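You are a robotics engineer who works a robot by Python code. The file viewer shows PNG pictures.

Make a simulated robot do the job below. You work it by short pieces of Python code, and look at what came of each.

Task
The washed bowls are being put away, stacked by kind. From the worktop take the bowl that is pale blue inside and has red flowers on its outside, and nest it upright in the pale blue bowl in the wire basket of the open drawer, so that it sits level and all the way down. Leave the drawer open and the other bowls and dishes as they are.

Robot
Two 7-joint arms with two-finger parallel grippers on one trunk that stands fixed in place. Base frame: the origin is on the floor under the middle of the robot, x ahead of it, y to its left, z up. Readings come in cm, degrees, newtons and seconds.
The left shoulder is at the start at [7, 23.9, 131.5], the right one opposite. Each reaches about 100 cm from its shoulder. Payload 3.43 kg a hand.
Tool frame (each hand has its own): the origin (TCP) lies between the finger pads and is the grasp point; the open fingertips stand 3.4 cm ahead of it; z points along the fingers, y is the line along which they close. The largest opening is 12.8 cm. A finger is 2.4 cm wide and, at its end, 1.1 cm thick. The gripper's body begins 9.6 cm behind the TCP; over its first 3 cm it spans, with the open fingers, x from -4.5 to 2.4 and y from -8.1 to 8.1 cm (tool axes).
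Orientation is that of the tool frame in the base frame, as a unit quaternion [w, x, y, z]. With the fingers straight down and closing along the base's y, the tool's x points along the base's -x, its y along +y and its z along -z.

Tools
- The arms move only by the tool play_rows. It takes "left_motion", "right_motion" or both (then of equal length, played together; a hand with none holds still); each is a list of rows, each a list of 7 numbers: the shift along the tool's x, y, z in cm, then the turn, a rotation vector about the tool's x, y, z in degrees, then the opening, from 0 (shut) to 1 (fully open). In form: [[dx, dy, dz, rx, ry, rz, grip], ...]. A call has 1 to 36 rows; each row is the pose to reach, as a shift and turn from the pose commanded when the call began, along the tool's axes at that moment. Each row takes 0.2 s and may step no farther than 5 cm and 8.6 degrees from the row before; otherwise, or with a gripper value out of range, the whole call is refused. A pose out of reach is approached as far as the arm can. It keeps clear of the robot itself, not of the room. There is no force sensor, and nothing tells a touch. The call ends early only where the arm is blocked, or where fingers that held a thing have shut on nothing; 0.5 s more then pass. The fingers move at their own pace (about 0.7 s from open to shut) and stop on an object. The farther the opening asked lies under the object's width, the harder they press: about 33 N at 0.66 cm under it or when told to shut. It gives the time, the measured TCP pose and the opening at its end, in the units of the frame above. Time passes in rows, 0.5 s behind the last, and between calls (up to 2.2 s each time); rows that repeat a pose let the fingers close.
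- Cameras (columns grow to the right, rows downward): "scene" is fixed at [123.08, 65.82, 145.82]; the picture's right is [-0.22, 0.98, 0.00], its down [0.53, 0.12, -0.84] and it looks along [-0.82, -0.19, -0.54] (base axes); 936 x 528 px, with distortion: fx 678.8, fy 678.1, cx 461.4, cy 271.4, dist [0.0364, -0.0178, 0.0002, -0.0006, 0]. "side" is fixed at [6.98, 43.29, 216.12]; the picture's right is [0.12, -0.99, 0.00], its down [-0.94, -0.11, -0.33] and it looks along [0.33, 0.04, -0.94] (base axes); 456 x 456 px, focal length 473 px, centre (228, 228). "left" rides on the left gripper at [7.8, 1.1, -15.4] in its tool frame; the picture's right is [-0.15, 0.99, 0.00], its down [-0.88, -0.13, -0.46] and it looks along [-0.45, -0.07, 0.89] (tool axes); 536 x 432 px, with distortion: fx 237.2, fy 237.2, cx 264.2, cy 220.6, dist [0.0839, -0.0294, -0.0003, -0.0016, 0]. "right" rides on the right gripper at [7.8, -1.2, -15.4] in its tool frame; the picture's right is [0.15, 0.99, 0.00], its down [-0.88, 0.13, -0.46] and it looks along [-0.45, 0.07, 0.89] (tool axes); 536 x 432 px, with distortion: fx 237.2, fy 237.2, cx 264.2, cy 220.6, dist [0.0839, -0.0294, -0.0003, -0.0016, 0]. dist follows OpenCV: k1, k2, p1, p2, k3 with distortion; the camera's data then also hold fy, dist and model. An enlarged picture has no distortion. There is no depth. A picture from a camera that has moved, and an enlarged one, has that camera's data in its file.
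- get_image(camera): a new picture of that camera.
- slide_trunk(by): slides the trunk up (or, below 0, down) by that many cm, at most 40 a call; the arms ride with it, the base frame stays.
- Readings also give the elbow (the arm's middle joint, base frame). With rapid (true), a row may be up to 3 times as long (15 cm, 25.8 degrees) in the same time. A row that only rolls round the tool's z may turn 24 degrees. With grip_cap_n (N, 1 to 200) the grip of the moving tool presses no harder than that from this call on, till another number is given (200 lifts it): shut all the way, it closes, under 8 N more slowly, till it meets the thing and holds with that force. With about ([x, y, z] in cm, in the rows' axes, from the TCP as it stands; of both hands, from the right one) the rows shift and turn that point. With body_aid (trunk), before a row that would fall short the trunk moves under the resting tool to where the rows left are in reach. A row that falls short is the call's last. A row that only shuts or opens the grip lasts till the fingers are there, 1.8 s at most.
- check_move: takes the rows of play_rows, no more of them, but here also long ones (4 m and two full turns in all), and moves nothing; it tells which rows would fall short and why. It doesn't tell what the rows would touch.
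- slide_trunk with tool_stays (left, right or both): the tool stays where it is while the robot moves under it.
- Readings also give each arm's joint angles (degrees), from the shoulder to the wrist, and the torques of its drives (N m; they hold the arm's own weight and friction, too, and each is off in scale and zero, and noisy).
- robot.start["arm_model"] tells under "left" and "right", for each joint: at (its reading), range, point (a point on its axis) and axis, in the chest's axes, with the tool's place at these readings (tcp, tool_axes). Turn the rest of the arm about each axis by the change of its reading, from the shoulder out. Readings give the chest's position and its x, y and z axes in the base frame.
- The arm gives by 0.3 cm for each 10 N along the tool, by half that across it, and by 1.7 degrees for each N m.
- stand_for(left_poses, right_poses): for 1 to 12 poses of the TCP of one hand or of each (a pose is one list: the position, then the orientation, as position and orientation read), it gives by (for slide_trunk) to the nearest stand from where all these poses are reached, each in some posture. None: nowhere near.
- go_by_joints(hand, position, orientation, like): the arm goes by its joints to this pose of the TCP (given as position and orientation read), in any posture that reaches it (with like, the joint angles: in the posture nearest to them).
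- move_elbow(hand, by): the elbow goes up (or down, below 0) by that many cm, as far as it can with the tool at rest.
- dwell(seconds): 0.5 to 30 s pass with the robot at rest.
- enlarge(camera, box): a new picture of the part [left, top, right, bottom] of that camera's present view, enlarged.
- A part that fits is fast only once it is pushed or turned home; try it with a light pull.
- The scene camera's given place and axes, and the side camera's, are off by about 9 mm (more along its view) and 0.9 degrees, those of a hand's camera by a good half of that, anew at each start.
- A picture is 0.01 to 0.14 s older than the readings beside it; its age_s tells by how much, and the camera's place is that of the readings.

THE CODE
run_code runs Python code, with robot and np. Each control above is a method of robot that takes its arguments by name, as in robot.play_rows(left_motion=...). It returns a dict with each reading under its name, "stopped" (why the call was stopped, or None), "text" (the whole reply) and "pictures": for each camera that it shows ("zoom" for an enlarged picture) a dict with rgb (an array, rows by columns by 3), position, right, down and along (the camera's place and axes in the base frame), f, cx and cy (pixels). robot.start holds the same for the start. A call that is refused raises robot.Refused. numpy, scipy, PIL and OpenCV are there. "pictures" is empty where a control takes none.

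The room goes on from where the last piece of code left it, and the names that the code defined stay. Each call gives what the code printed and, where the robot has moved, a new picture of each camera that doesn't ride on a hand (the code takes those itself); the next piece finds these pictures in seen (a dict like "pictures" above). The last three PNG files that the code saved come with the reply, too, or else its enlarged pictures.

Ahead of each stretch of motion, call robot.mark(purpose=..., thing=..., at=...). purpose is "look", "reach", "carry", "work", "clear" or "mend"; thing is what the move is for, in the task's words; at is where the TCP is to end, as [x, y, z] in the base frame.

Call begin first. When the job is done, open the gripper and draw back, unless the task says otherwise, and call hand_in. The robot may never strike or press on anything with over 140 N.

Request:
begin()

```text
The code runs in /workdir/runs/start0.
t: 0.0
left_position: [38.29, 51.97, 112.54]
left_orientation: [-0.001, 0.0, 1.0, -0.001]
left_opening: 12.8
left_joint angles: [17.1, 102.7, -18.5, 125.1, 99.3, -82.1, 30.6]
left_joint torques: [9.0, 17.19, 8.44, -1.73, 0.18, 0.12, -0.04]
left_elbow: [7.25, 66.02, 140.49]
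right_position: [59.87, 6.58, 115.01]
right_orientation: [-0.001, 0.0, 1.0, -0.001]
right_opening: 12.77
right_joint angles: [107.7, 5.9, -104.2, 85.3, -71.2, 79.6, -104.5]
right_joint torques: [29.74, -2.48, 9.22, -1.68, -0.61, 0.37, -0.18]
right_elbow: [48.01, -25.33, 143.76]
trunk travel left (down, up): [-79.5, 14.5]
chest position: [0.33, 0.42, 131.42]
chest axes: [[1.0, 0.0, -0.0033], [0.0, 1.0, -0.0022], [0.0033, 0.0022, 1.0]]
at 0 s; pictures: scene, side
```

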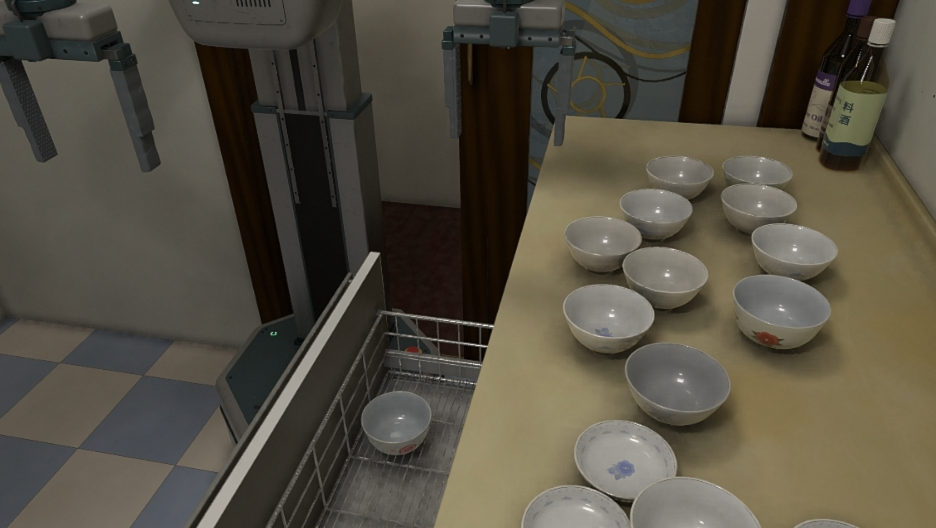

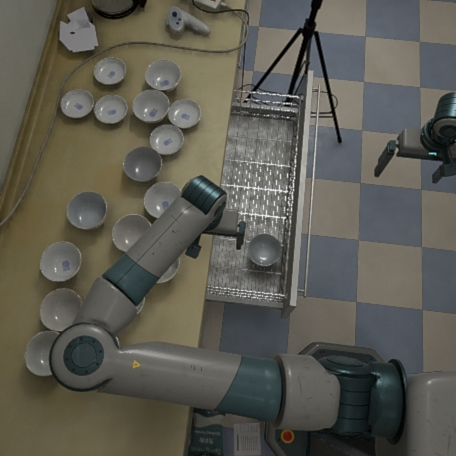

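```python
from PIL import Image
import cv2, json
print(robot.start.keys())
print(json.dumps(robot.start["arm_model"]))
def sv(p,n): Image.fromarray(p['rgb']).save(n)
z1=robot.enlarge(camera="scene",box=[690,240,870,380])['pictures']['zoom']; sv(z1,'z1.png')
z2=robot.enlarge(camera="scene",box=[330,360,470,480])['pictures']['zoom']; sv(z2,'z2.png')
z3=robot.enlarge(camera="scene",box=[520,130,880,440])['pictures']['zoom']; sv(z3,'z3.png')
for z in (z1,z2,z3): print({k:v for k,v in z.items() if k!='rgb'}, z['rgb'].shape)
print({k:v for k,v in robot.start['pictures']['scene'].items() if k!='rgb'})
print({k:v for k,v in robot.start['pictures']['side'].items() if k!='rgb'})
```

```text
dict_keys(['stopped', 'text', 't', 'left_position', 'left_orientation', 'left_opening', 'left_joint angles', 'left_joint torques', 'left_elbow', 'right_position', 'right_orientation', 'right_opening', 'right_joint angles', 'right_joint torques', 'right_elbow', 'trunk travel left (down, up)', 'chest position', 'chest axes', 'pictures', 'arm_model'])
{"left": {"at": [17.1, 102.75, -18.53, 125.15, 99.31, -82.13, 30.62], "range": [[-66.0, 170.0], [-23.0, 147.0], [-147.0, 147.0], [2.0, 144.0], [-164.0, 164.0], [-115.0, 115.0], [-172.0, 172.0]], "point": [[6.56, 16.04, 0.09], [6.56, 23.65, 0.11], [5.72, 36.18, 2.85], [7.01, 65.64, 9.18], [17.9, 62.95, 8.28], [37.43, 51.42, 5.22], [37.46, 51.44, -0.28]], "axis": [[0.0, -1.0, -0.0022], [0.9548, -0.0007, 0.2972], [0.0656, -0.9749, -0.2129], [-0.0286, 0.2114, -0.977], [-0.8533, 0.5039, 0.134], [-0.5091, -0.8607, -0.0058], [-0.0055, -0.0034, 1.0]], "slides": [false, false, false, false, false, false, false], "tcp": [37.56, 51.5, -18.38], "tool_axes": [[-1.0, -0.0003, -0.0055], [-0.0003, 1.0, 0.0034], [0.0055, 0.0034, -1.0]]}, "right": {"at": [107.75, 5.86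, -104.24, 85.3, -71.19, 79.61, -104.46], "range": [[-66.0, 170.0], [-23.0, 147.0], [-147.0, 147.0], [2.0, 144.0], [-164.0, 164.0], [-115.0, 115.0], [-172.0, 172.0]], "point": [[6.56, -16.62, 0.02], [6.56, -24.24, 0.0], [18.73, -25.56, 3.94], [47.66, -25.49, 12.46], [53.36, -15.82, 11.62], [59.01, 5.99, 7.6], [59.04, 6.01, 2.1]], "axis": [[0.0, -1.0, -0.0022], [0.308, 0.0021, -0.9514], [0.9464, -0.1028, 0.3061], [-0.2746, 0.2427, 0.9304], [0.2469, 0.953, -0.1757], [-0.9682, 0.25, -0.0045], [0.0055, 0.0034, -1.0]], "slides": [false, false, false, false, false, false, false], "tcp": [59.14, 6.07, -16.0], "tool_axes": [[-1.0, 0.0003, -0.0055], [0.0002, 1.0, 0.0034], [0.0055, 0.0034, -1.0]]}}
{'position': array([123.08,  65.82, 145.82]), 'right': array([-0.2208,  0.9753,  0.    ]), 'down': array([ 0.5307,  0.1201, -0.839 ]), 'along': array([-0.8183, -0.1852, -0.5441]), 'f': 2556.4, 'cx': -722.9, 'cy': 117.9, 'age_s': 0.039} (526, 936, 3)
{'position': array([123.08,  65.82, 145.82]), 'right': array([-0.2208,  0.9753,  0.    ]), 'down': array([ 0.5307,  0.1201, -0.839 ]), 'along': array([-0.8183, -0.1852, -0.5441]), 'f': 2982.3, 'cx': 736.9, 'cy': -388.8, 'age_s': 0.039} (526, 936, 3)
{'position': array([123.08,  65.82, 145.82]), 'right': array([-0.2208,  0.9753,  0.    ]), 'down': array([ 0.5307,  0.1201, -0.839 ]), 'along': array([-0.8183, -0.1852, -0.5441]), 'f': 1152.3, 'cx': 116.1, 'cy': 239.8, 'age_s': 0.039} (526, 936, 3)
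{'position': array([123.08,  65.82, 145.82]), 'right': array([-0.2208,  0.9753,  0.    ]), 'down': array([ 0.5307,  0.1201, -0.839 ]), 'along': array([-0.8183, -0.1852, -0.5441]), 'f': 678.8, 'cx': 461.4, 'cy': 271.4, 'fy': 678.1, 'dist': array([ 0.0364, -0.0178,  0.0002, -0.0006,  0.    ]), 'model': 'radial', 'age_s': 0.039}
{'position': array([  6.98,  43.29, 216.12]), 'right': array([ 0.1193, -0.9929,  0.    ]), 'down': array([-0.9381, -0.1127, -0.3275]), 'along': array([ 0.3252,  0.0391, -0.9448]), 'f': 473.1, 'cx': 228.0, 'cy': 228.0, 'age_s': 0.037}
at 0 s; pictures: z1.png, z2.png, z3.png
```

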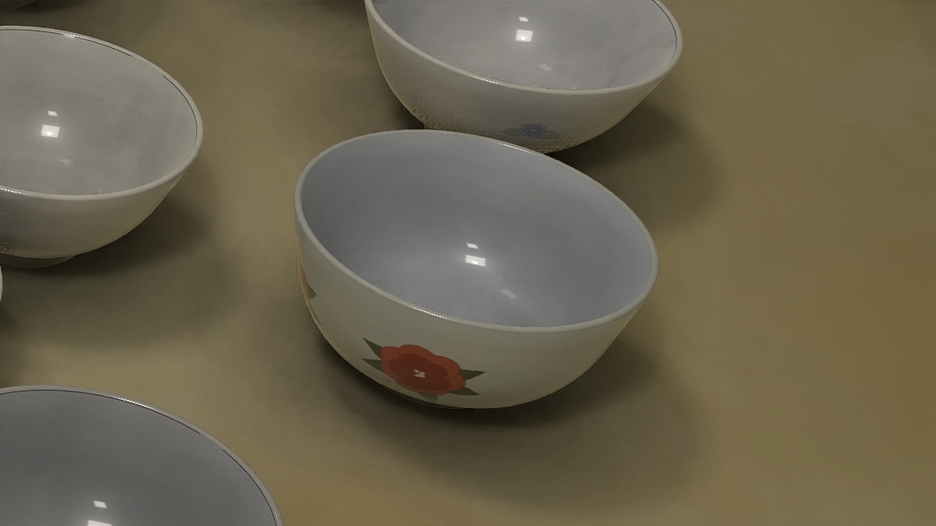

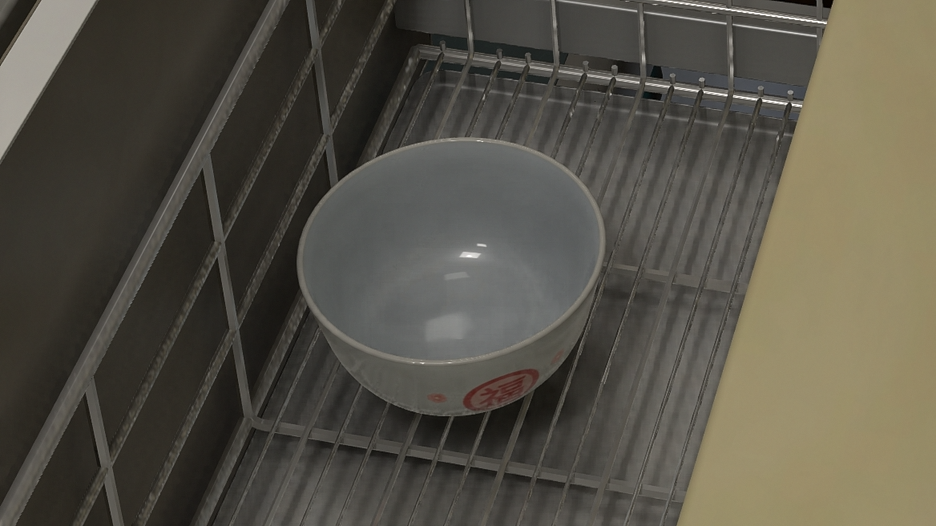

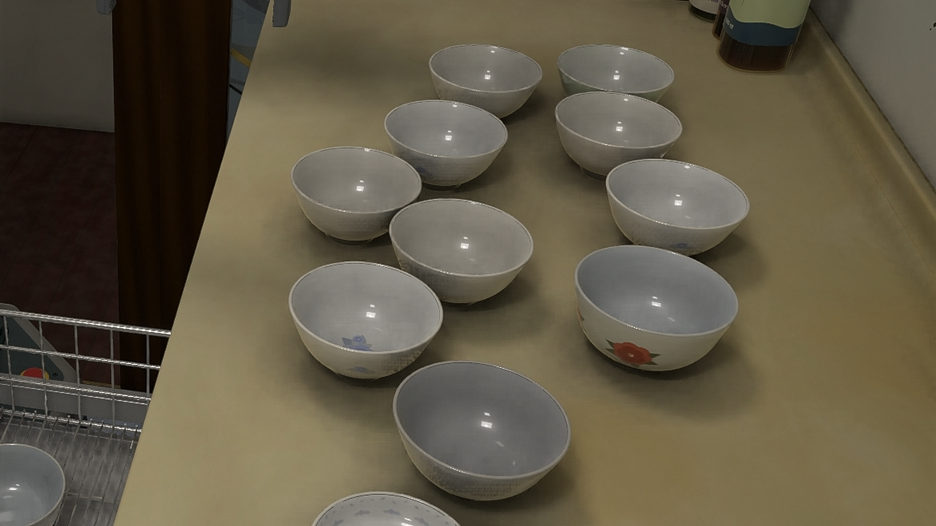

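```python
s1=robot.enlarge(camera="side",box=[47,170,127,250])['pictures']['zoom']; sv(s1,'s1.png')
s2=robot.enlarge(camera="side",box=[224,210,304,290])['pictures']['zoom']; sv(s2,'s2.png')
l0=robot.get_image(camera="left")['pictures']['left']; sv(l0,'l0.png')
for z in (s1,s2,l0): print({k:v for k,v in z.items() if k!='rgb'}, z['rgb'].shape)
```

```text
{'position': array([  6.98,  43.29, 216.12]), 'right': array([ 0.1193, -0.9929,  0.    ]), 'down': array([-0.9381, -0.1127, -0.3275]), 'along': array([ 0.3252,  0.0391, -0.9448]), 'f': 2696.9, 'cx': 1031.7, 'cy': 330.6, 'age_s': 0.037} (456, 456, 3)
{'position': array([  6.98,  43.29, 216.12]), 'right': array([ 0.1193, -0.9929,  0.    ]), 'down': array([-0.9381, -0.1127, -0.3275]), 'along': array([ 0.3252,  0.0391, -0.9448]), 'f': 2696.9, 'cx': 22.8, 'cy': 102.6, 'age_s': 0.037} (456, 456, 3)
{'position': array([ 30.6 ,  53.27, 127.97]), 'right': array([ 0.1472,  0.9891, -0.0015]), 'down': array([ 0.881 , -0.1304,  0.4549]), 'along': array([ 0.4496, -0.0683, -0.8906]), 'f': 237.2, 'cx': 264.2, 'cy': 220.6, 'fy': 237.2, 'dist': array([ 0.0839, -0.0294, -0.0003, -0.0016,  0.    ]), 'model': 'radial', 'age_s': 0.043} (432, 536, 3)
at 0 s; pictures: s1.png, s2.png, l0.png
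```

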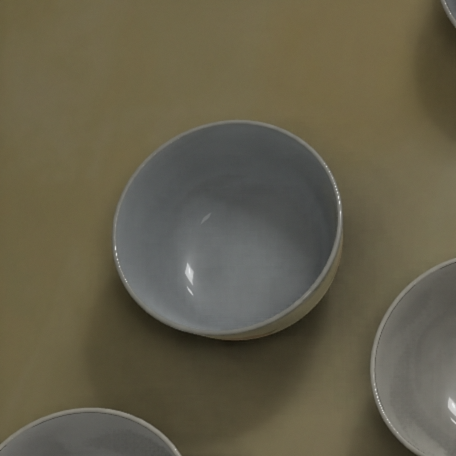

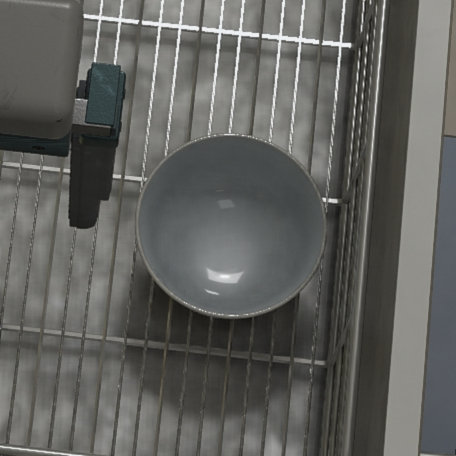

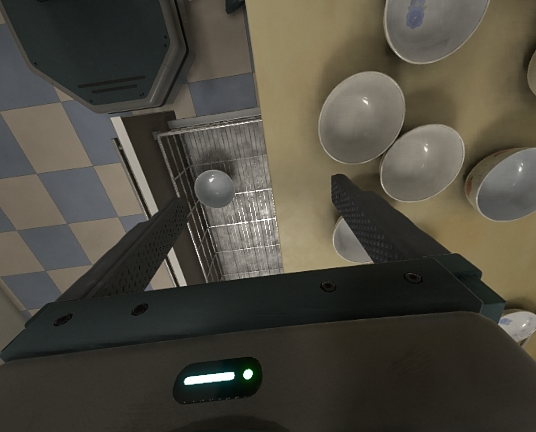

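```python
from scipy.optimize import least_squares
from scipy.spatial.transform import Rotation as Rot
from scipy.ndimage import map_coordinates, gaussian_filter
def ray(p,u,v):
    if 'dist' in p:
        K=np.array([[p['f'],0,p['cx']],[0,p.get('fy',p['f']),p['cy']],[0,0,1]])
        x,y=cv2.undistortPoints(np.array([[[u,v]]],float),K,np.array(p['dist']))[0,0]
    else: x,y=(u-p['cx'])/p['f'],(v-p['cy'])/p['f']
    d=x*p['right']+y*p['down']+p['along']; return d/np.linalg.norm(d)
def proj(p,P):
    P=np.atleast_2d(P)-p['position']
    X=np.c_[P@p['right'],P@p['down'],P@p['along']]
    K=np.array([[p['f'],0,p['cx']],[0,p.get('fy',p['f']),p['cy']],[0,0,1]])
    return cv2.projectPoints(X,np.zeros(3),np.zeros(3),K,np.array(p.get('dist',np.zeros(5)),float))[0][:,0]
def tri(obs):
    A=np.zeros((3,3));b=np.zeros(3)
    for p,u,v in obs:
        d=ray(p,u,v);M=np.eye(3)-np.outer(d,d);A+=M;b+=M@p['position']
    X=np.linalg.solve(A,b)
    return X,[np.linalg.norm(np.cross(X-p['position'],ray(p,u,v))) for p,u,v in obs]
def onz(p,u,v,z):
    d=ray(p,u,v); return p['position']+d*(z-p['position'][2])/d[2]
def refine(p,pts,w=5,n=90):
    g=gaussian_filter(p['rgb'].astype(float).mean(2),0.8)
    pts=np.array(pts,np.float32)
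    for it in range(2):
        (cx,cy),(a,b),an=cv2.fitEllipse(pts); an=np.radians(an); R=np.array([[np.cos(an),-np.sin(an)],[np.sin(an),np.cos(an)]])
        out=[]
        for t in np.linspace(0,2*np.pi,n,endpoint=False):
            q=R@np.array([a/2*np.cos(t),b/2*np.sin(t)])+[cx,cy]
            nn=R@np.array([np.cos(t)/a,np.sin(t)/b]); nn/=np.linalg.norm(nn)
            s=np.arange(-w,w+.01,.25); Q=q+s[:,None]*nn
            v=map_coordinates(g,[Q[:,1],Q[:,0]],order=1)
            va=map_coordinates(g,[Q[:,1]+3*nn[1],Q[:,0]+3*nn[0]],order=1); vb=map_coordinates(g,[Q[:,1]-3*nn[1],Q[:,0]-3*nn[0]],order=1)
            k=np.argmax(v-np.maximum(va,vb)); 
            if 0<k<len(s)-1: out.append(Q[k])
        pts=np.array(out,np.float32); w=2.5
    return pts
def circ(p,pts,z):
    Q=np.array([onz(p,u,v,z)[:2] for u,v in pts])
    r=least_squares(lambda x:np.linalg.norm(Q-x[:2],axis=1)-x[2],[*Q.mean(0),6],loss='soft_l1',f_scale=.05)
    return r.x,np.std(r.fun)
A1=refine(z1,[(297,200),(330,150),(410,131),(520,147),(610,195),(655,262),(620,312),(530,329),(430,312),(340,265)])
A2=refine(s1,[(115,240),(140,168),(235,122),(310,148),(340,215),(315,285),(215,335),(150,312)])
B1=refine(z2,[(300,260),(340,180),(465,139),(560,165),(603,240),(560,322),(440,363),(345,335)])
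B2=refine(s2,[(137,225),(165,158),(232,134),(300,163),(326,225),(300,288),(232,317),(165,290)])
for z in range(88,102,2): print('A',z,circ(z1,A1,z),circ(s1,A2,z))
for z in range(48,70,2): print('B',z,circ(z2,B1,z),circ(s2,B2,z))
l1=robot.enlarge(camera="left",box=[180,158,250,218])['pictures']['zoom']; sv(l1,'l1.png')
l2=robot.enlarge(camera="left",box=[426,130,536,235])['pictures']['zoom']; sv(l2,'l2.png')
r0=robot.get_image(camera="right")['pictures']['right']; sv(r0,'r0.png')
```

```text
A 88 (array([33.26761243, 93.33232812,  6.61160925]), np.float64(0.10947889427063281)) (array([51.88188364, 89.98291771,  5.73887444]), np.float64(0.02476065017615998))
A 90 (array([36.37443309, 92.3807449 ,  6.38277311]), np.float64(0.10568365174135816)) (array([51.18099418, 89.25402195,  5.64927367]), np.float64(0.024371469002392367))
A 92 (array([39.48124353, 91.42916065,  6.15394308]), np.float64(0.10188903679677523)) (array([50.48010389, 88.52512595,  5.55967298]), np.float64(0.023982368720865493))
A 94 (array([42.5880435 , 90.4775741 ,  5.92511935]), np.float64(0.09809505673516704)) (array([49.77921276, 87.79622971,  5.47007236]), np.float64(0.023593349765362724))
A 96 (array([45.69483296, 89.5259853 ,  5.69630213]), np.float64(0.09430170487638859)) (array([49.07832078, 87.06733324,  5.38047183]), np.float64(0.02320441312949567))
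A 98 (array([48.80161182, 88.57439413,  5.46749168]), np.float64(0.09050897672256372)) (array([48.37742792, 86.33843656,  5.29087139]), np.float64(0.022815559750054365))
A 100 (array([51.90837969, 87.62279944,  5.23868835]), np.float64(0.0867168814815857)) (array([47.67653416, 85.60953965,  5.20127107]), np.float64(0.022426790348322085))
B 48 (array([30.43779592, 31.54696616,  6.89276233]), np.float64(0.08420730474930112)) (array([58.22036363, 35.84512614,  6.12029331]), np.float64(0.05523345270517314))
B 50 (array([32.3319655 , 32.24778604,  6.75184133]), np.float64(0.08248222673031606)) (array([57.61084498, 35.93367444,  6.0475296 ]), np.float64(0.05457023992113654))
B 52 (array([34.2261344 , 32.94860482,  6.61091979]), np.float64(0.08075724584323728)) (array([57.00132619, 36.02222261,  5.97476593]), np.float64(0.053907053323622486))
B 54 (array([36.1203027 , 33.6494223 ,  6.46999774]), np.float64(0.0790323694054827)) (array([56.39180726, 36.11077063,  5.9020023 ]), np.float64(0.05324389368069732))
B 56 (array([38.01447037, 34.35023851,  6.32907522]), np.float64(0.07730759739467433)) (array([55.78228819, 36.19931849,  5.82923869]), np.float64(0.05258076190818085))
B 58 (array([39.90863745, 35.05105334,  6.18815225]), np.float64(0.0755829337596529)) (array([55.17276897, 36.2878662 ,  5.75647511]), np.float64(0.051917659019085356))
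B 60 (array([41.80280383, 35.75186679,  6.04722885]), np.float64(0.07385838158389911)) (array([54.56324959, 36.37641375,  5.68371155]), np.float64(0.05125458603444788))
B 62 (array([43.69696952, 36.45267861,  5.90630506]), np.float64(0.0721339498725575)) (array([53.95373005, 36.46496114,  5.610948  ]), np.float64(0.05059154437254824))
B 64 (array([45.59113448, 37.15348885,  5.7653809 ]), np.float64(0.07040963738983018)) (array([53.34421035, 36.55350835,  5.53818446]), np.float64(0.049928534362146754))
B 66 (array([47.48529866, 37.85429738,  5.62445641]), np.float64(0.06868545087095672)) (array([52.73469047, 36.64205539,  5.46542092]), np.float64(0.049265558206170894))
B 68 (array([49.37946203, 38.55510407,  5.48353162]), np.float64(0.06696139506315525)) (array([52.12517041, 36.73060226,  5.39265736]), np.float64(0.04860261695865378))
at 0 s; pictures: l1.png, l2.png, r0.png
```

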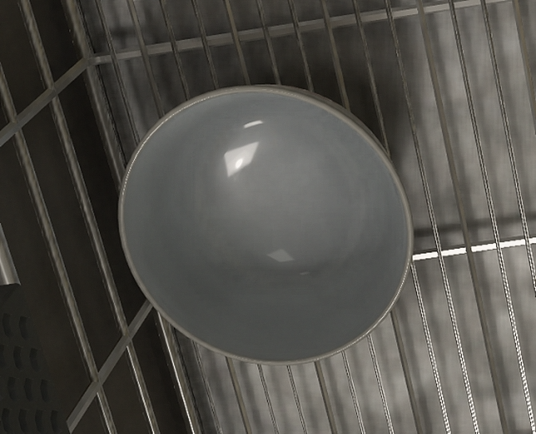

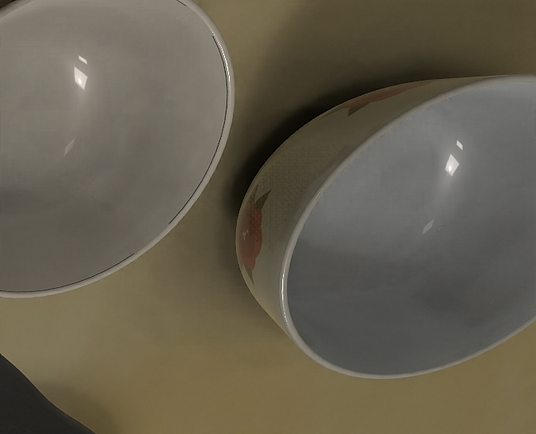

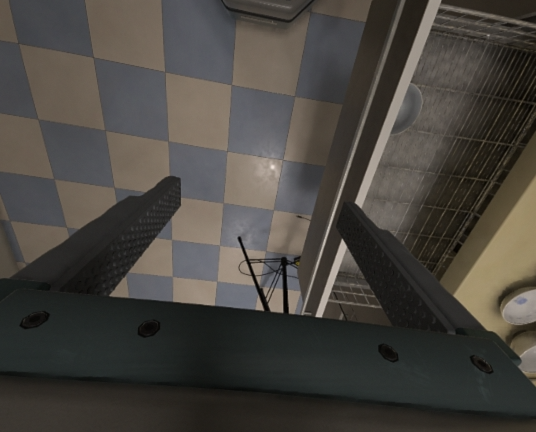

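```python
B3=refine(l1,[(120,215),(150,130),(250,88),(340,110),(400,190),(410,260),(370,335),(280,360),(180,325)])
A3=np.array([(528,80),(480,84),(440,97),(400,118),(360,148),(325,188),(298,230),(285,275),(288,320),(310,355),(350,374),(400,377),(450,366),(500,344),(530,324)],np.float32)
A3=refine(l2,A3); A3=A3[(A3[:,0]<530)]
for z in range(94,102,1): print('A',z,circ(l2,A3,z))
for z in range(66,74,1): print('B',z,circ(l1,B3,z),circ(z2,B1,z)[0],circ(s2,B2,z)[0])
def draw(p,pts):
    im=p['rgb'].copy()
    for u,v in pts: cv2.circle(im,(int(round(u)),int(round(v))),1,(255,0,0),-1)
    return im
W=Image.new('RGB',(1872,1000))
for im,xy in [(draw(z1,A1),(0,0)),(draw(z2,B1),(936,0)),(draw(s1,A2),(0,530)),(draw(s2,B2),(400,530)),(draw(l2,A3),(800,530)),(draw(l1,B3),(1336,530))]: W.paste(Image.fromarray(im),xy)
W.save('w.png')
z4=robot.enlarge(camera="scene",box=[400,0,640,160])['pictures']['zoom']; sv(z4,'z4.png')
s3=robot.enlarge(camera="side",box=[170,170,330,330])['pictures']['zoom']; sv(s3,'s3.png')
```

```text
A 94 (array([47.86333153, 87.55022448,  5.43395121]), np.float64(0.030687381806547866))
A 95 (array([47.35532244, 86.54091567,  5.27380927]), np.float64(0.029769486530769825))
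A 96 (array([46.8473008 , 85.53161798,  5.11367929]), np.float64(0.028853196233747092))
A 97 (array([46.33926658, 84.52233149,  4.95356131]), np.float64(0.027938442287190394))
A 98 (array([45.83121975, 83.51305627,  4.79345536]), np.float64(0.02702515579958583))
A 99 (array([45.32316029, 82.5037924 ,  4.63336148]), np.float64(0.026113265442064423))
A 100 (array([44.81508822, 81.49453992,  4.47327967]), np.float64(0.02520269867254741))
A 101 (array([44.30700354, 80.48529889,  4.31320993]), np.float64(0.02429338290386428))
B 66 (array([50.63146748, 36.55843719,  5.43110645]), np.float64(0.017270359908344832)) [47.48529866 37.85429738  5.62445641] [52.73469047 36.64205539  5.46542092]
B 67 (array([50.30824549, 36.82810155,  5.34347951]), np.float64(0.016990293817417856)) [48.43238046 38.20470098  5.55399405] [52.42993046 36.68632885  5.42903914]
B 68 (array([49.98502318, 37.09776607,  5.25585231]), np.float64(0.01671026461821359)) [49.37946203 38.55510407  5.48353162] [52.12517041 36.73060226  5.39265736]
B 69 (array([49.66180053, 37.36743073,  5.16822486]), np.float64(0.0164302731794232)) [50.32654342 38.90550672  5.41306911] [51.82041031 36.77487563  5.35627558]
B 70 (array([49.33857752, 37.63709555,  5.08059715]), np.float64(0.016150320055806043)) [51.27362459 39.25590886  5.34260655] [51.51565017 36.81914895  5.31989379]
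B 71 (array([49.01535416, 37.90676053,  4.99296916]), np.float64(0.015870406107346694)) [52.22070554 39.60631048  5.27214392] [51.21088997 36.86342222  5.283512  ]
B 72 (array([48.69213041, 38.17642567,  4.90534091]), np.float64(0.01559053204540892)) [53.16778624 39.95671155  5.20168123] [50.90612972 36.90769545  5.2471302 ]
B 73 (array([48.36890628, 38.44609098,  4.81771237]), np.float64(0.015310698661163438)) [54.11486675 40.30711206  5.13121849] [50.60136943 36.95196863  5.21074839]
at 0 s; pictures: w.png, z4.png, s3.png
```

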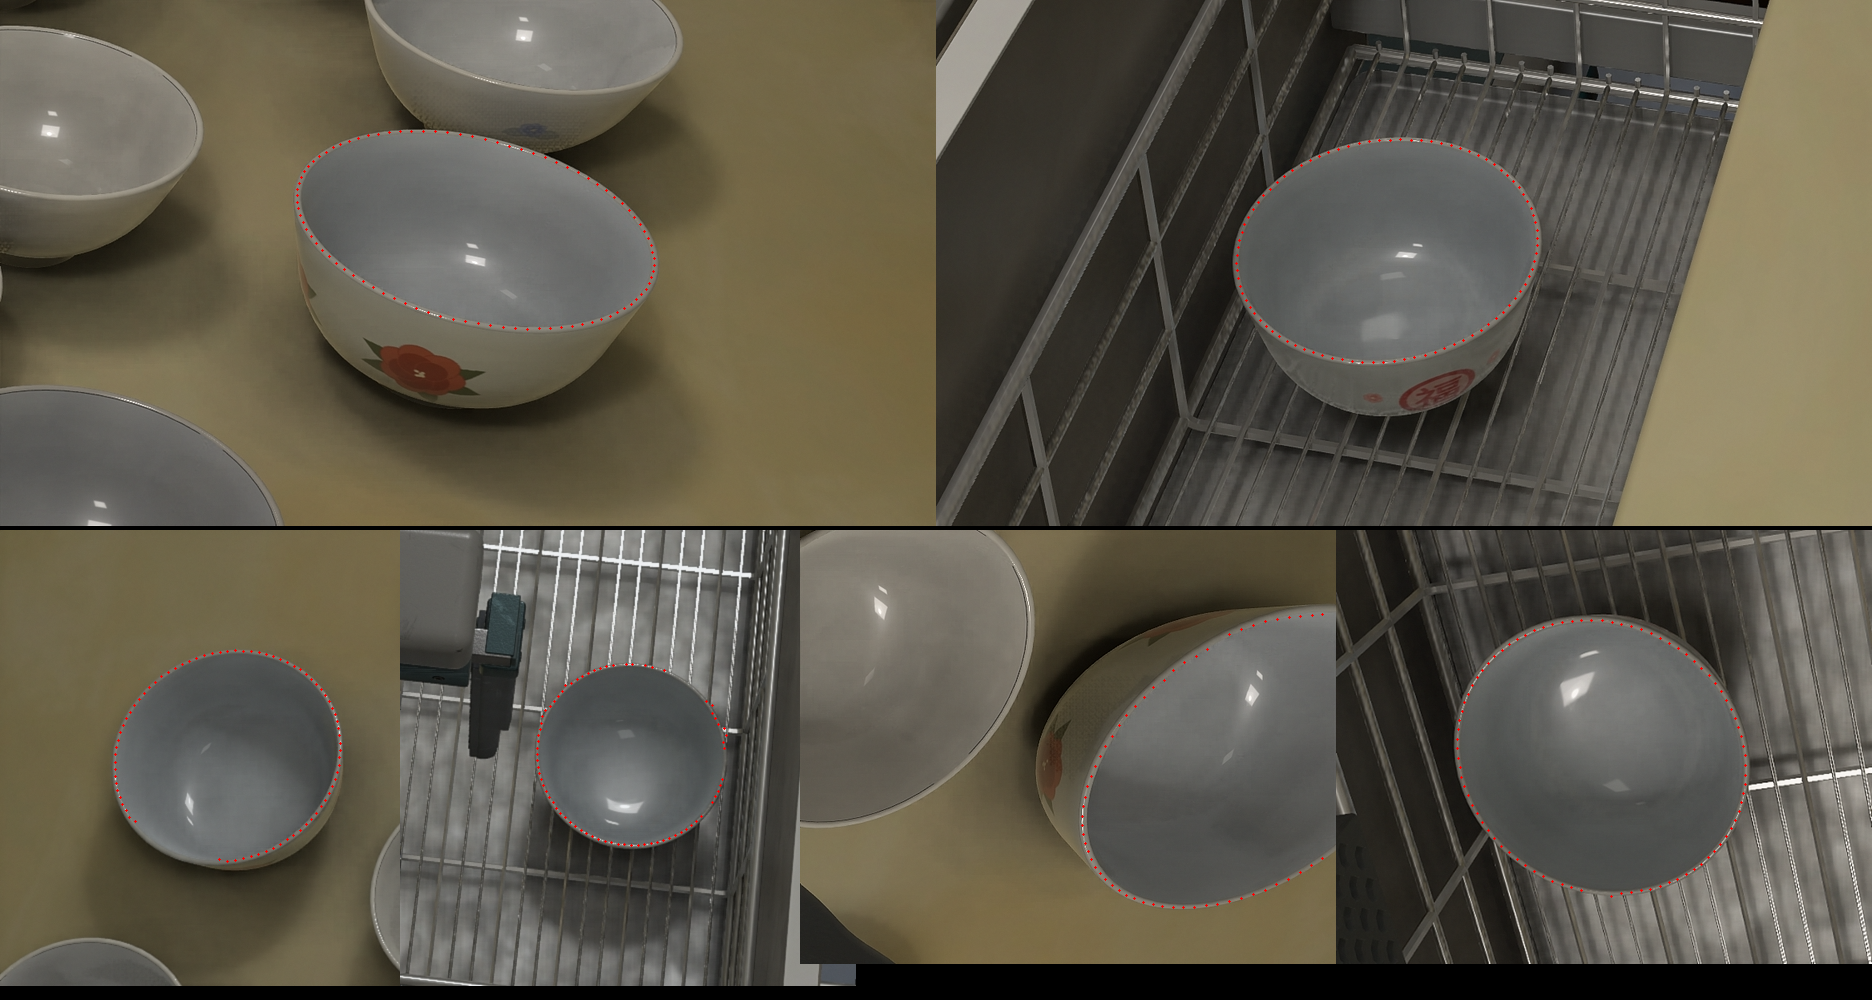

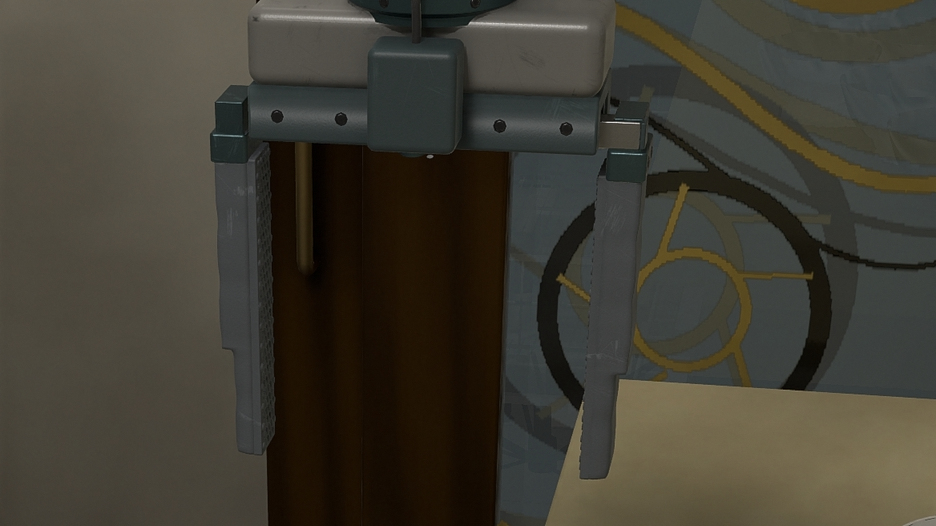

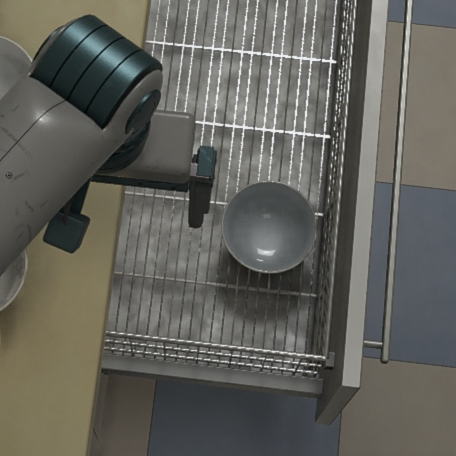

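```python
e1=robot.enlarge(camera="scene",box=[300,235,460,325])['pictures']['zoom']
e2=robot.enlarge(camera="side",box=[245,255,325,335])['pictures']['zoom']
e3=robot.enlarge(camera="left",box=[95,95,195,175])['pictures']['zoom']
e4=robot.enlarge(camera="scene",box=[10,90,180,185])['pictures']['zoom']
e5=robot.enlarge(camera="side",box=[366,115,456,205])['pictures']['zoom']
e6=robot.enlarge(camera="left",box=[300,60,480,210])['pictures']['zoom']
def mont(ps,n):
    w=sum(p['rgb'].shape[1] for p in ps);h=max(p['rgb'].shape[0] for p in ps)
    W=Image.new('RGB',(w,h));x=0
    for p in ps: W.paste(Image.fromarray(p['rgb']),(x,0)); print(n,x); x+=p['rgb'].shape[1]
    W.save(n)
mont([e1,e2,e3],'m1.png'); mont([e4,e5,e6],'m2.png')
```

```text
m1.png 0
m1.png 936
m1.png 1392
m2.png 0
m2.png 936
m2.png 1392
at 0 s; pictures: m1.png, m2.png
```

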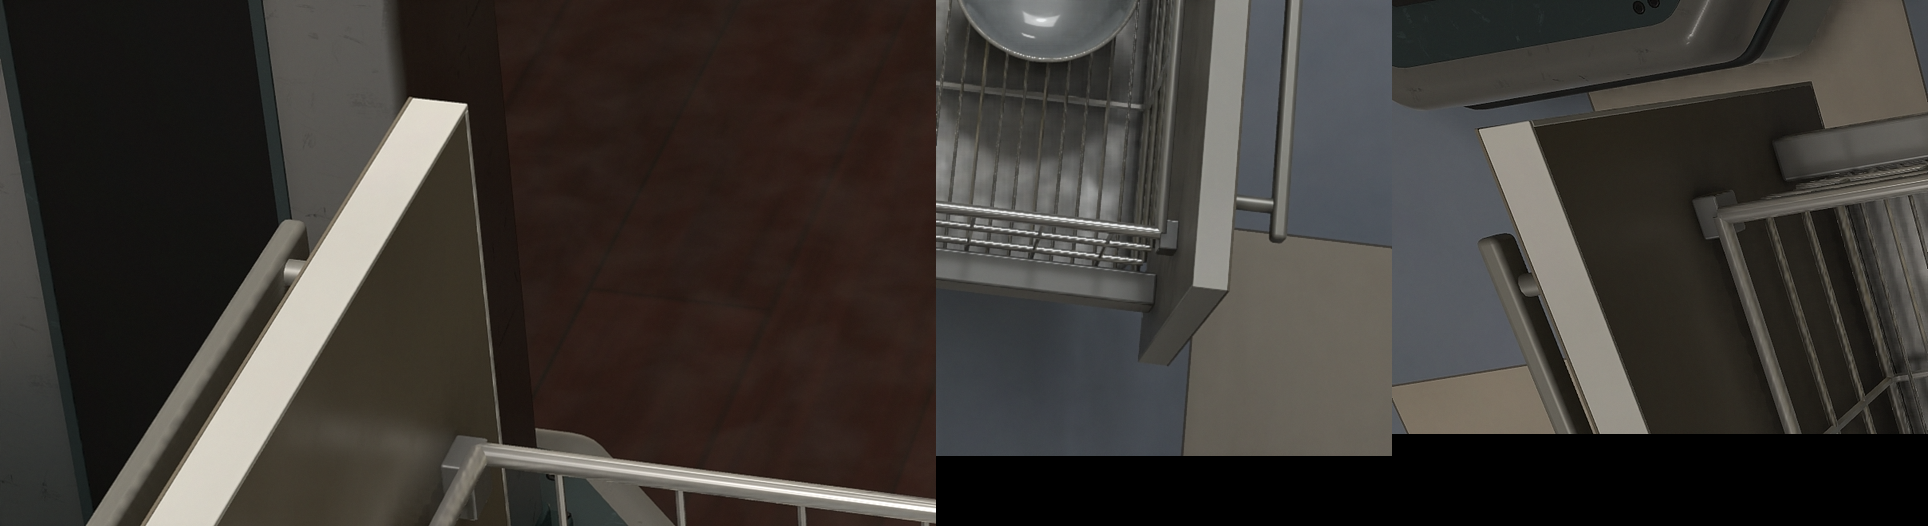

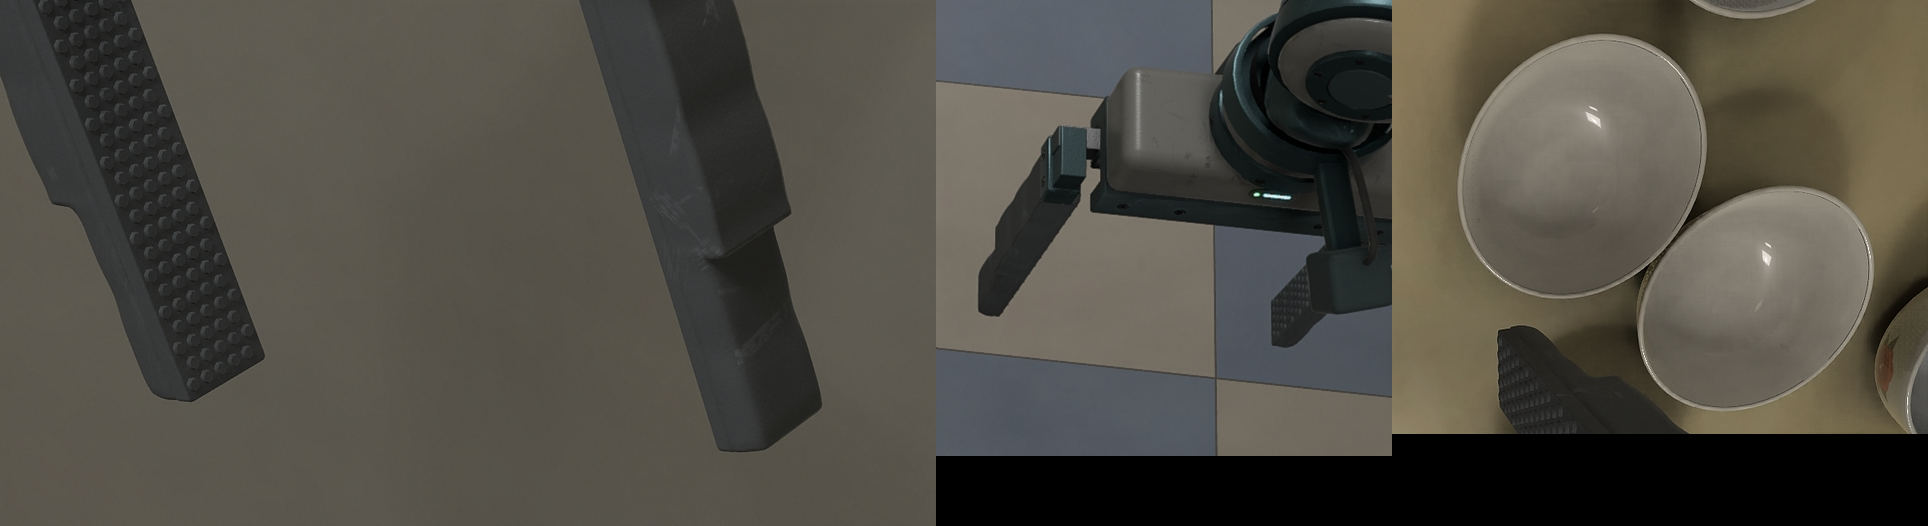

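```python
C3=refine(e6,[(68,185),(110,80),(210,36),(290,75),(312,150),(270,250),(170,296),(95,262)])
D3=refine(e6,[(247,320),(290,230),(395,188),(460,218),(479,275),(430,370),(335,408),(268,378)])
C1=refine(z3,[(292,176),(315,153),(350,147),(395,156),(421,183),(400,206),(365,212),(315,201)],w=3)
D1=refine(z3,[(389,230),(415,203),(450,199),(505,212),(533,244),(510,270),(470,276),(415,261)],w=3)
def qR(q): return Rot.from_quat([q[1],q[2],q[3],q[0]])
def Rq(R): q=R.as_quat(); return [q[3],q[0],q[1],q[2]]
def corr(p,b):
    # b: shift (cm) and turn (deg) in the camera's own axes
    M=np.c_[p['right'],p['down'],p['along']]; q=dict(p)
    q['position']=p['position']+M@b[:3]; M2=M@Rot.from_rotvec(np.radians(b[3:])).as_matrix()
    q['right'],q['down'],q['along']=M2.T; return q
def rays(p,pts):
    pts=np.array(pts,float)
    K=np.array([[p['f'],0,p['cx']],[0,p.get('fy',p['f']),p['cy']],[0,0,1]])
    xy=cv2.undistortPoints(pts[:,None,:],K,np.array(p.get('dist',np.zeros(5)),float))[:,0]
    return xy[:,:1]*p['right']+xy[:,1:]*p['down']+p['along']
def rimres(p,pts,c):
    d=rays(p,pts); Q=p['position']+d*((c[2]-p['position'][2])/d[:,2:]); return np.linalg.norm(Q[:,:2]-c[:2],axis=1)-c[3]
rims=[(0,z1,A1,0),(1,s1,A2,0),(2,l2,A3,0),(0,z2,B1,1),(1,s2,B2,1),(2,l1,B3,1),(0,z3,C1,2),(2,e6,C3,2),(0,z3,D1,3),(2,e6,D3,3)]
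ptsobs=[[(0,e1,410,98),(1,e2,292,291),(2,e3,87,129)],[(0,e1,467,104),(1,e2,257,287),(2,e3,140,122)],[(0,e1,482,452),(1,e2,227,230),(2,e3,331,214)]]
known=[(0,e4,191,401,(59.87,0.19,111.61),1),(0,e4,265,357,(59.87,0.19,111.61),-1),(0,e4,719,450,(59.87,12.97,111.61),1),(1,e5,63,315,(59.87,12.97,111.61),-1),(1,e5,336,345,(59.87,.19,111.61),-1),(0,z4,264,455,(38.29,45.57,109.14),1),(0,z4,581,478,(38.29,58.37,109.14),1),(1,s2,70,225,(38.29,45.57,109.14),-1)]
def fun(x):
    b=x[:18].reshape(3,6); c=x[18:34].reshape(4,4); P=x[34:43].reshape(3,3); w=x[43]
    r=[(b/np.array([[.5,.5,.9,.55,.55,.55]]*2+[[.3,.3,.5,.3,.3,.3]])).ravel(),[(w-1.1)/.1]]
    for k,p,pts,i in rims: r.append(rimres(corr(p,b[k]),pts,c[i])/.03/np.sqrt(len(pts)/5))
    for i,o in enumerate(ptsobs):
        for k,p,u,v in o: r.append((proj(corr(p,b[k]),P[i])[0]-[u,v])/2.5)
    for k,p,u,v,X,s in known: r.append((proj(corr(p,b[k]),np.array(X)+[s*w,0,0])[0]-[u,v])/5)
    return np.concatenate(r)
x0=np.r_[np.zeros(18),48,87,96,5.4,51,37,68,5.4,37,66,95,5,45,73,95,5,[33,28,88]*3,1.1]
S=least_squares(fun,x0,loss='soft_l1'); np.set_printoptions(precision=2,suppress=True,linewidth=160)
sd=np.sqrt(np.diag(np.linalg.inv(S.jac.T@S.jac)))
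print(S.cost);print(S.x[:18].reshape(3,6));print(S.x[18:34].reshape(4,4));print(sd[18:34].reshape(4,4));print(S.x[34:]);print(S.fun[-34:])
bias=S.x[:18].reshape(3,6)
```

```text
80.07398114233668
[[-0.37  0.19  0.5  -1.04 -0.57  1.02]
 [-0.26  0.35 -0.77 -0.55 -0.1  -0.11]
 [ 0.3   0.17 -0.36  0.08  0.08 -0.09]]
[[47.83 88.03 94.3   5.47]
 [50.68 36.91 66.2   5.45]
 [35.4  65.67 93.9   5.41]
 [42.66 74.34 93.82  5.43]]
[[0.23 0.22 0.19 0.02]
 [0.17 0.14 0.23 0.02]
 [0.21 0.17 0.17 0.02]
 [0.21 0.19 0.18 0.02]]
[30.21 27.19 83.16 30.24 28.96 83.18 34.53 29.95 73.71  1.13]
[ 0.1   0.28 -0.4  -0.49 -0.51 -0.17 -0.02  0.29 -0.64 -0.93 -0.56 -0.38 -0.48 -0.05 -2.16  0.72 -0.02  0.36  0.29  0.24 -0.06  0.44 -0.57 -0.34  0.84  0.18
  0.05  0.12  0.71 -0.21  0.27 -0.39 -0.86 -0.19]
at 0 s; pictures: none, as the robot has not moved
```

```python
cs=S.x[18:34].reshape(4,4)
for k,p,pts,i in rims:
    r=rimres(corr(p,bias[k]),pts,cs[i]); print(k,i,round(r.mean(),3),round(r.std(),3))
sc=corr(robot.start['pictures']['scene'],bias[0]); si=corr(robot.start['pictures']['side'],bias[1]); lc=corr(l0,bias[2])
for z in (87,88,89,90):
    print(z,[onz(sc,u,v,z)[:2] for u,v in [(556,117),(436,527)]],[onz(si,u,v,z)[:2] for u,v in [(184,455),(243,5)]],[onz(lc,u,v,z)[:2] for u,v in [(246,5),(283,270)]])
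print('wall',onz(sc,935,215,90),onz(sc,880,135,90))
# silhouettes
Image.fromarray(cv2.resize(np.clip(z1['rgb'][110:450,270:690].astype(float)*1.8,0,255).astype(np.uint8),None,fx=3,fy=3,interpolation=cv2.INTER_CUBIC)).save('a.png')
Image.fromarray(cv2.resize(np.clip(z2['rgb'][110:450,270:690].astype(float)*1.8,0,255).astype(np.uint8),None,fx=3,fy=3,interpolation=cv2.INTER_CUBIC)).save('b.png')
```

```text
0 0 0.022 0.021
1 0 -0.012 0.02
2 0 -0.012 0.034
0 1 0.002 0.02
1 1 0.013 0.049
2 1 -0.009 0.017
0 2 -0.036 0.124
2 2 0.012 0.015
0 3 -0.028 0.053
2 3 0.056 0.123
87 [array([-27.44,  52.68]), array([83.07, 52.67])] [array([-10.95,  52.53]), array([130.48,  53.63])] [array([20.11, 52.73]), array([64.01, 52.78])]
88 [array([-24.87,  52.9 ]), array([83.75, 52.89])] [array([-10.82,  52.46]), array([129.52,  53.55])] [array([20.36, 52.75]), array([63.2, 52.8])]
89 [array([-22.3 ,  53.11]), array([84.43, 53.11])] [array([-10.68,  52.39]), array([128.57,  53.48])] [array([20.62, 52.77]), array([62.39, 52.82])]
90 [array([-19.72,  53.33]), array([85.11, 53.33])] [array([-10.55,  52.32]), array([127.61,  53.4 ])] [array([20.87, 52.79]), array([61.59, 52.84])]
wall [ 12.86 117.03  90.  ] [-20.13 117.32  90.  ]
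at 0 s; pictures: a.png, b.png
```

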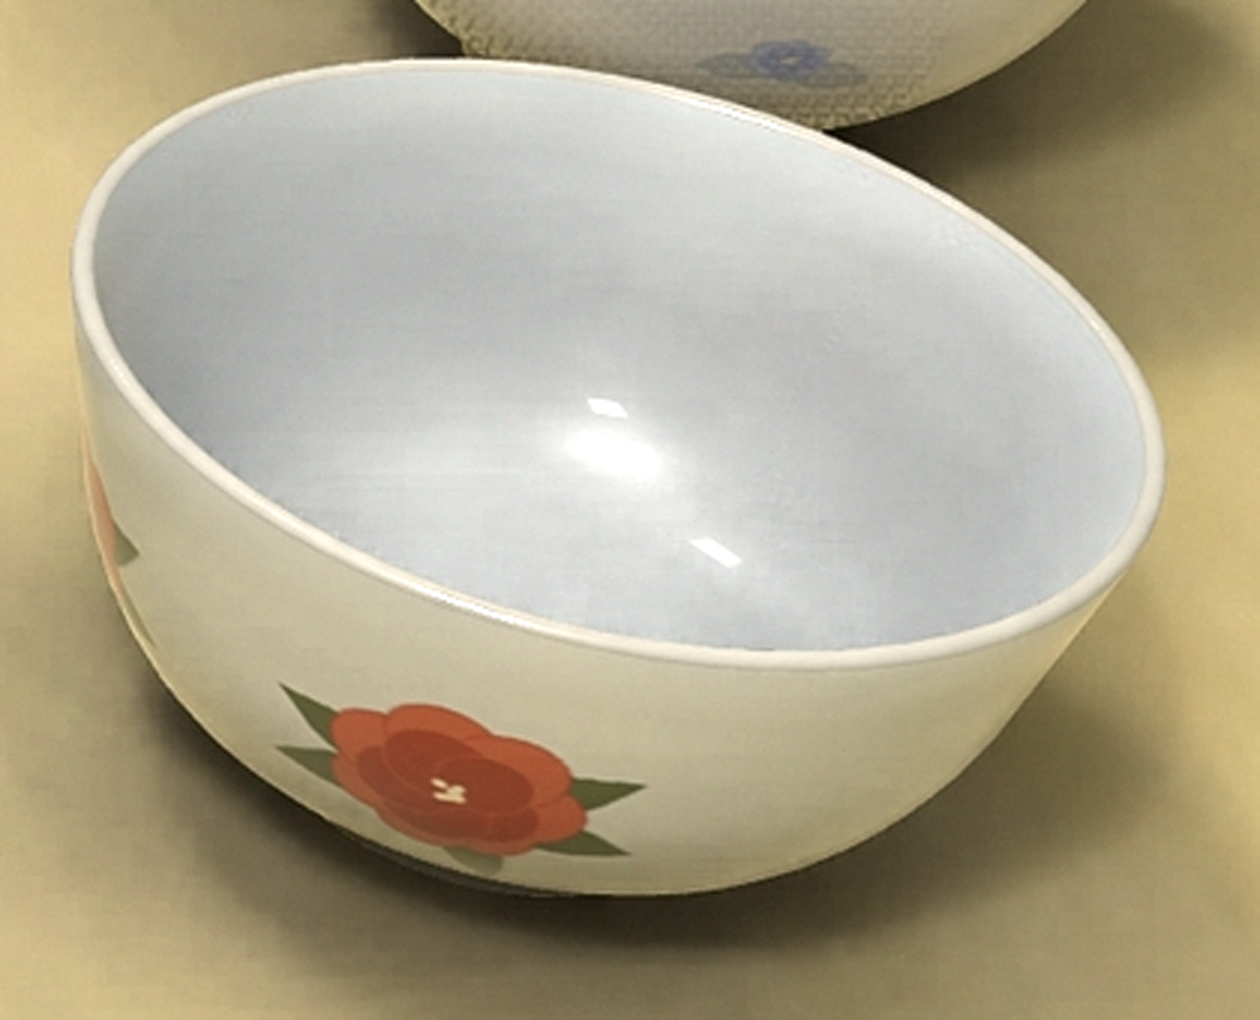

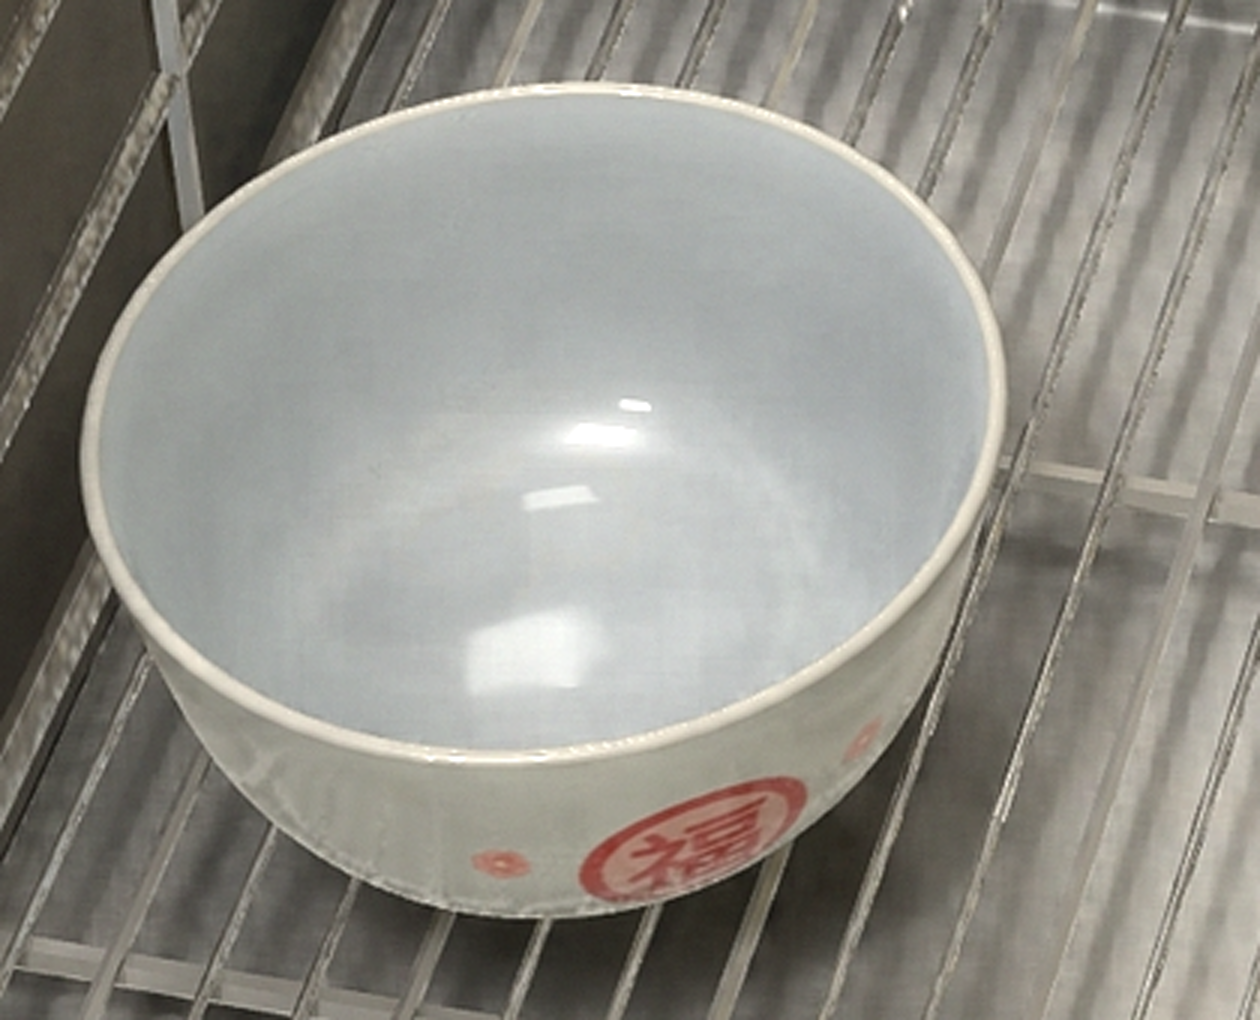

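```python
rims=rims[:6]+[rims[7]]
S=least_squares(fun,S.x,loss='soft_l1'); bias=S.x[:18].reshape(3,6); cs=S.x[18:34].reshape(4,4); print(S.cost,bias,cs[:2],S.x[34:])
silA=np.array([(73,290),(76,360),(80,440),(90,520),(110,590),(160,680),(240,765),(330,822),(450,872),(560,893),(660,895),(780,874),(880,832),(960,775),(1030,695),(1090,610),(1130,560)])/3+[269.67,109.67]
foot=np.array([(340,835),(420,878),(500,893)])/3+[269.67,109.67]
silB=np.array([(130,630),(170,700),(220,775),(290,845),(380,890),(480,914),(560,917),(660,903),(780,848),(860,780),(920,690),(960,600),(985,520)])/3+[269.67,109.67]
pa=corr(z1,bias[0]); pb=corr(z2,bias[0])
for d in np.arange(0,7,.5):
    f=lambda p,s,c:min(np.linalg.norm(onz(p,u,v,c[2]-d)[:2]-c[:2]) for u,v in s)
    print(d,round(f(pa,silA,cs[0]),2),round(f(pb,silB,cs[1]),2),[round(np.linalg.norm(onz(pa,u,v,cs[0][2]-d)[:2]-cs[0][:2]),2) for u,v in foot])
R0=qR([0,0,1,0])
def Ry(a): return Rot.from_euler('z',a,degrees=True)*R0
for a in (-90,-75,90):
    q=Rq(Ry(a))
    print(a,robot.stand_for(left_poses=[[47.8,88,96.7,*q],[47.8,88,108,*q],[50.7,37,108,*q],[50.7,37,70,*q]])['text'])
    print(a,robot.stand_for(left_poses=[[50.7,37,70,*q]])['text'])
```

```text
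20.291808550673792 [[-0.01 -0.11  0.5  -1.23 -0.76  0.96]
 [-0.31  0.1  -0.89 -0.67 -0.08 -0.01]
 [ 0.21  0.21 -0.44  0.15  0.16  0.04]] [[47.86 88.02 94.41  5.46]
 [50.64 36.88 66.01  5.46]] [30.13 27.1  82.98 30.16 28.88 83.   34.46 29.87 73.49  1.13]
0.0 5.58 5.75 [np.float64(10.03), np.float64(10.3), np.float64(10.17)]
0.5 5.46 5.57 [np.float64(9.37), np.float64(9.64), np.float64(9.51)]
1.0 5.35 5.42 [np.float64(8.71), np.float64(8.98), np.float64(8.85)]
1.5 5.24 5.32 [np.float64(8.06), np.float64(8.31), np.float64(8.19)]
2.0 5.13 5.17 [np.float64(7.4), np.float64(7.65), np.float64(7.53)]
2.5 5.0 5.03 [np.float64(6.75), np.float64(6.99), np.float64(6.87)]
3.0 4.84 4.85 [np.float64(6.09), np.float64(6.33), np.float64(6.21)]
3.5 4.66 4.65 [np.float64(5.44), np.float64(5.67), np.float64(5.55)]
4.0 4.4 4.41 [np.float64(4.8), np.float64(5.01), np.float64(4.89)]
4.5 4.01 3.98 [np.float64(4.16), np.float64(4.35), np.float64(4.24)]
5.0 3.41 3.55 [np.float64(3.53), np.float64(3.69), np.float64(3.58)]
5.5 2.76 3.12 [np.float64(2.91), np.float64(3.03), np.float64(2.93)]
6.0 2.1 2.68 [np.float64(2.32), np.float64(2.38), np.float64(2.29)]
6.5 1.44 2.25 [np.float64(1.79), np.float64(1.72), np.float64(1.66)]
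-90 by: None
-90 by: 0.0
-75 by: None
-75 by: 0.0
90 by: None
90 by: 0.0
at 0 s; pictures: scene, side
```

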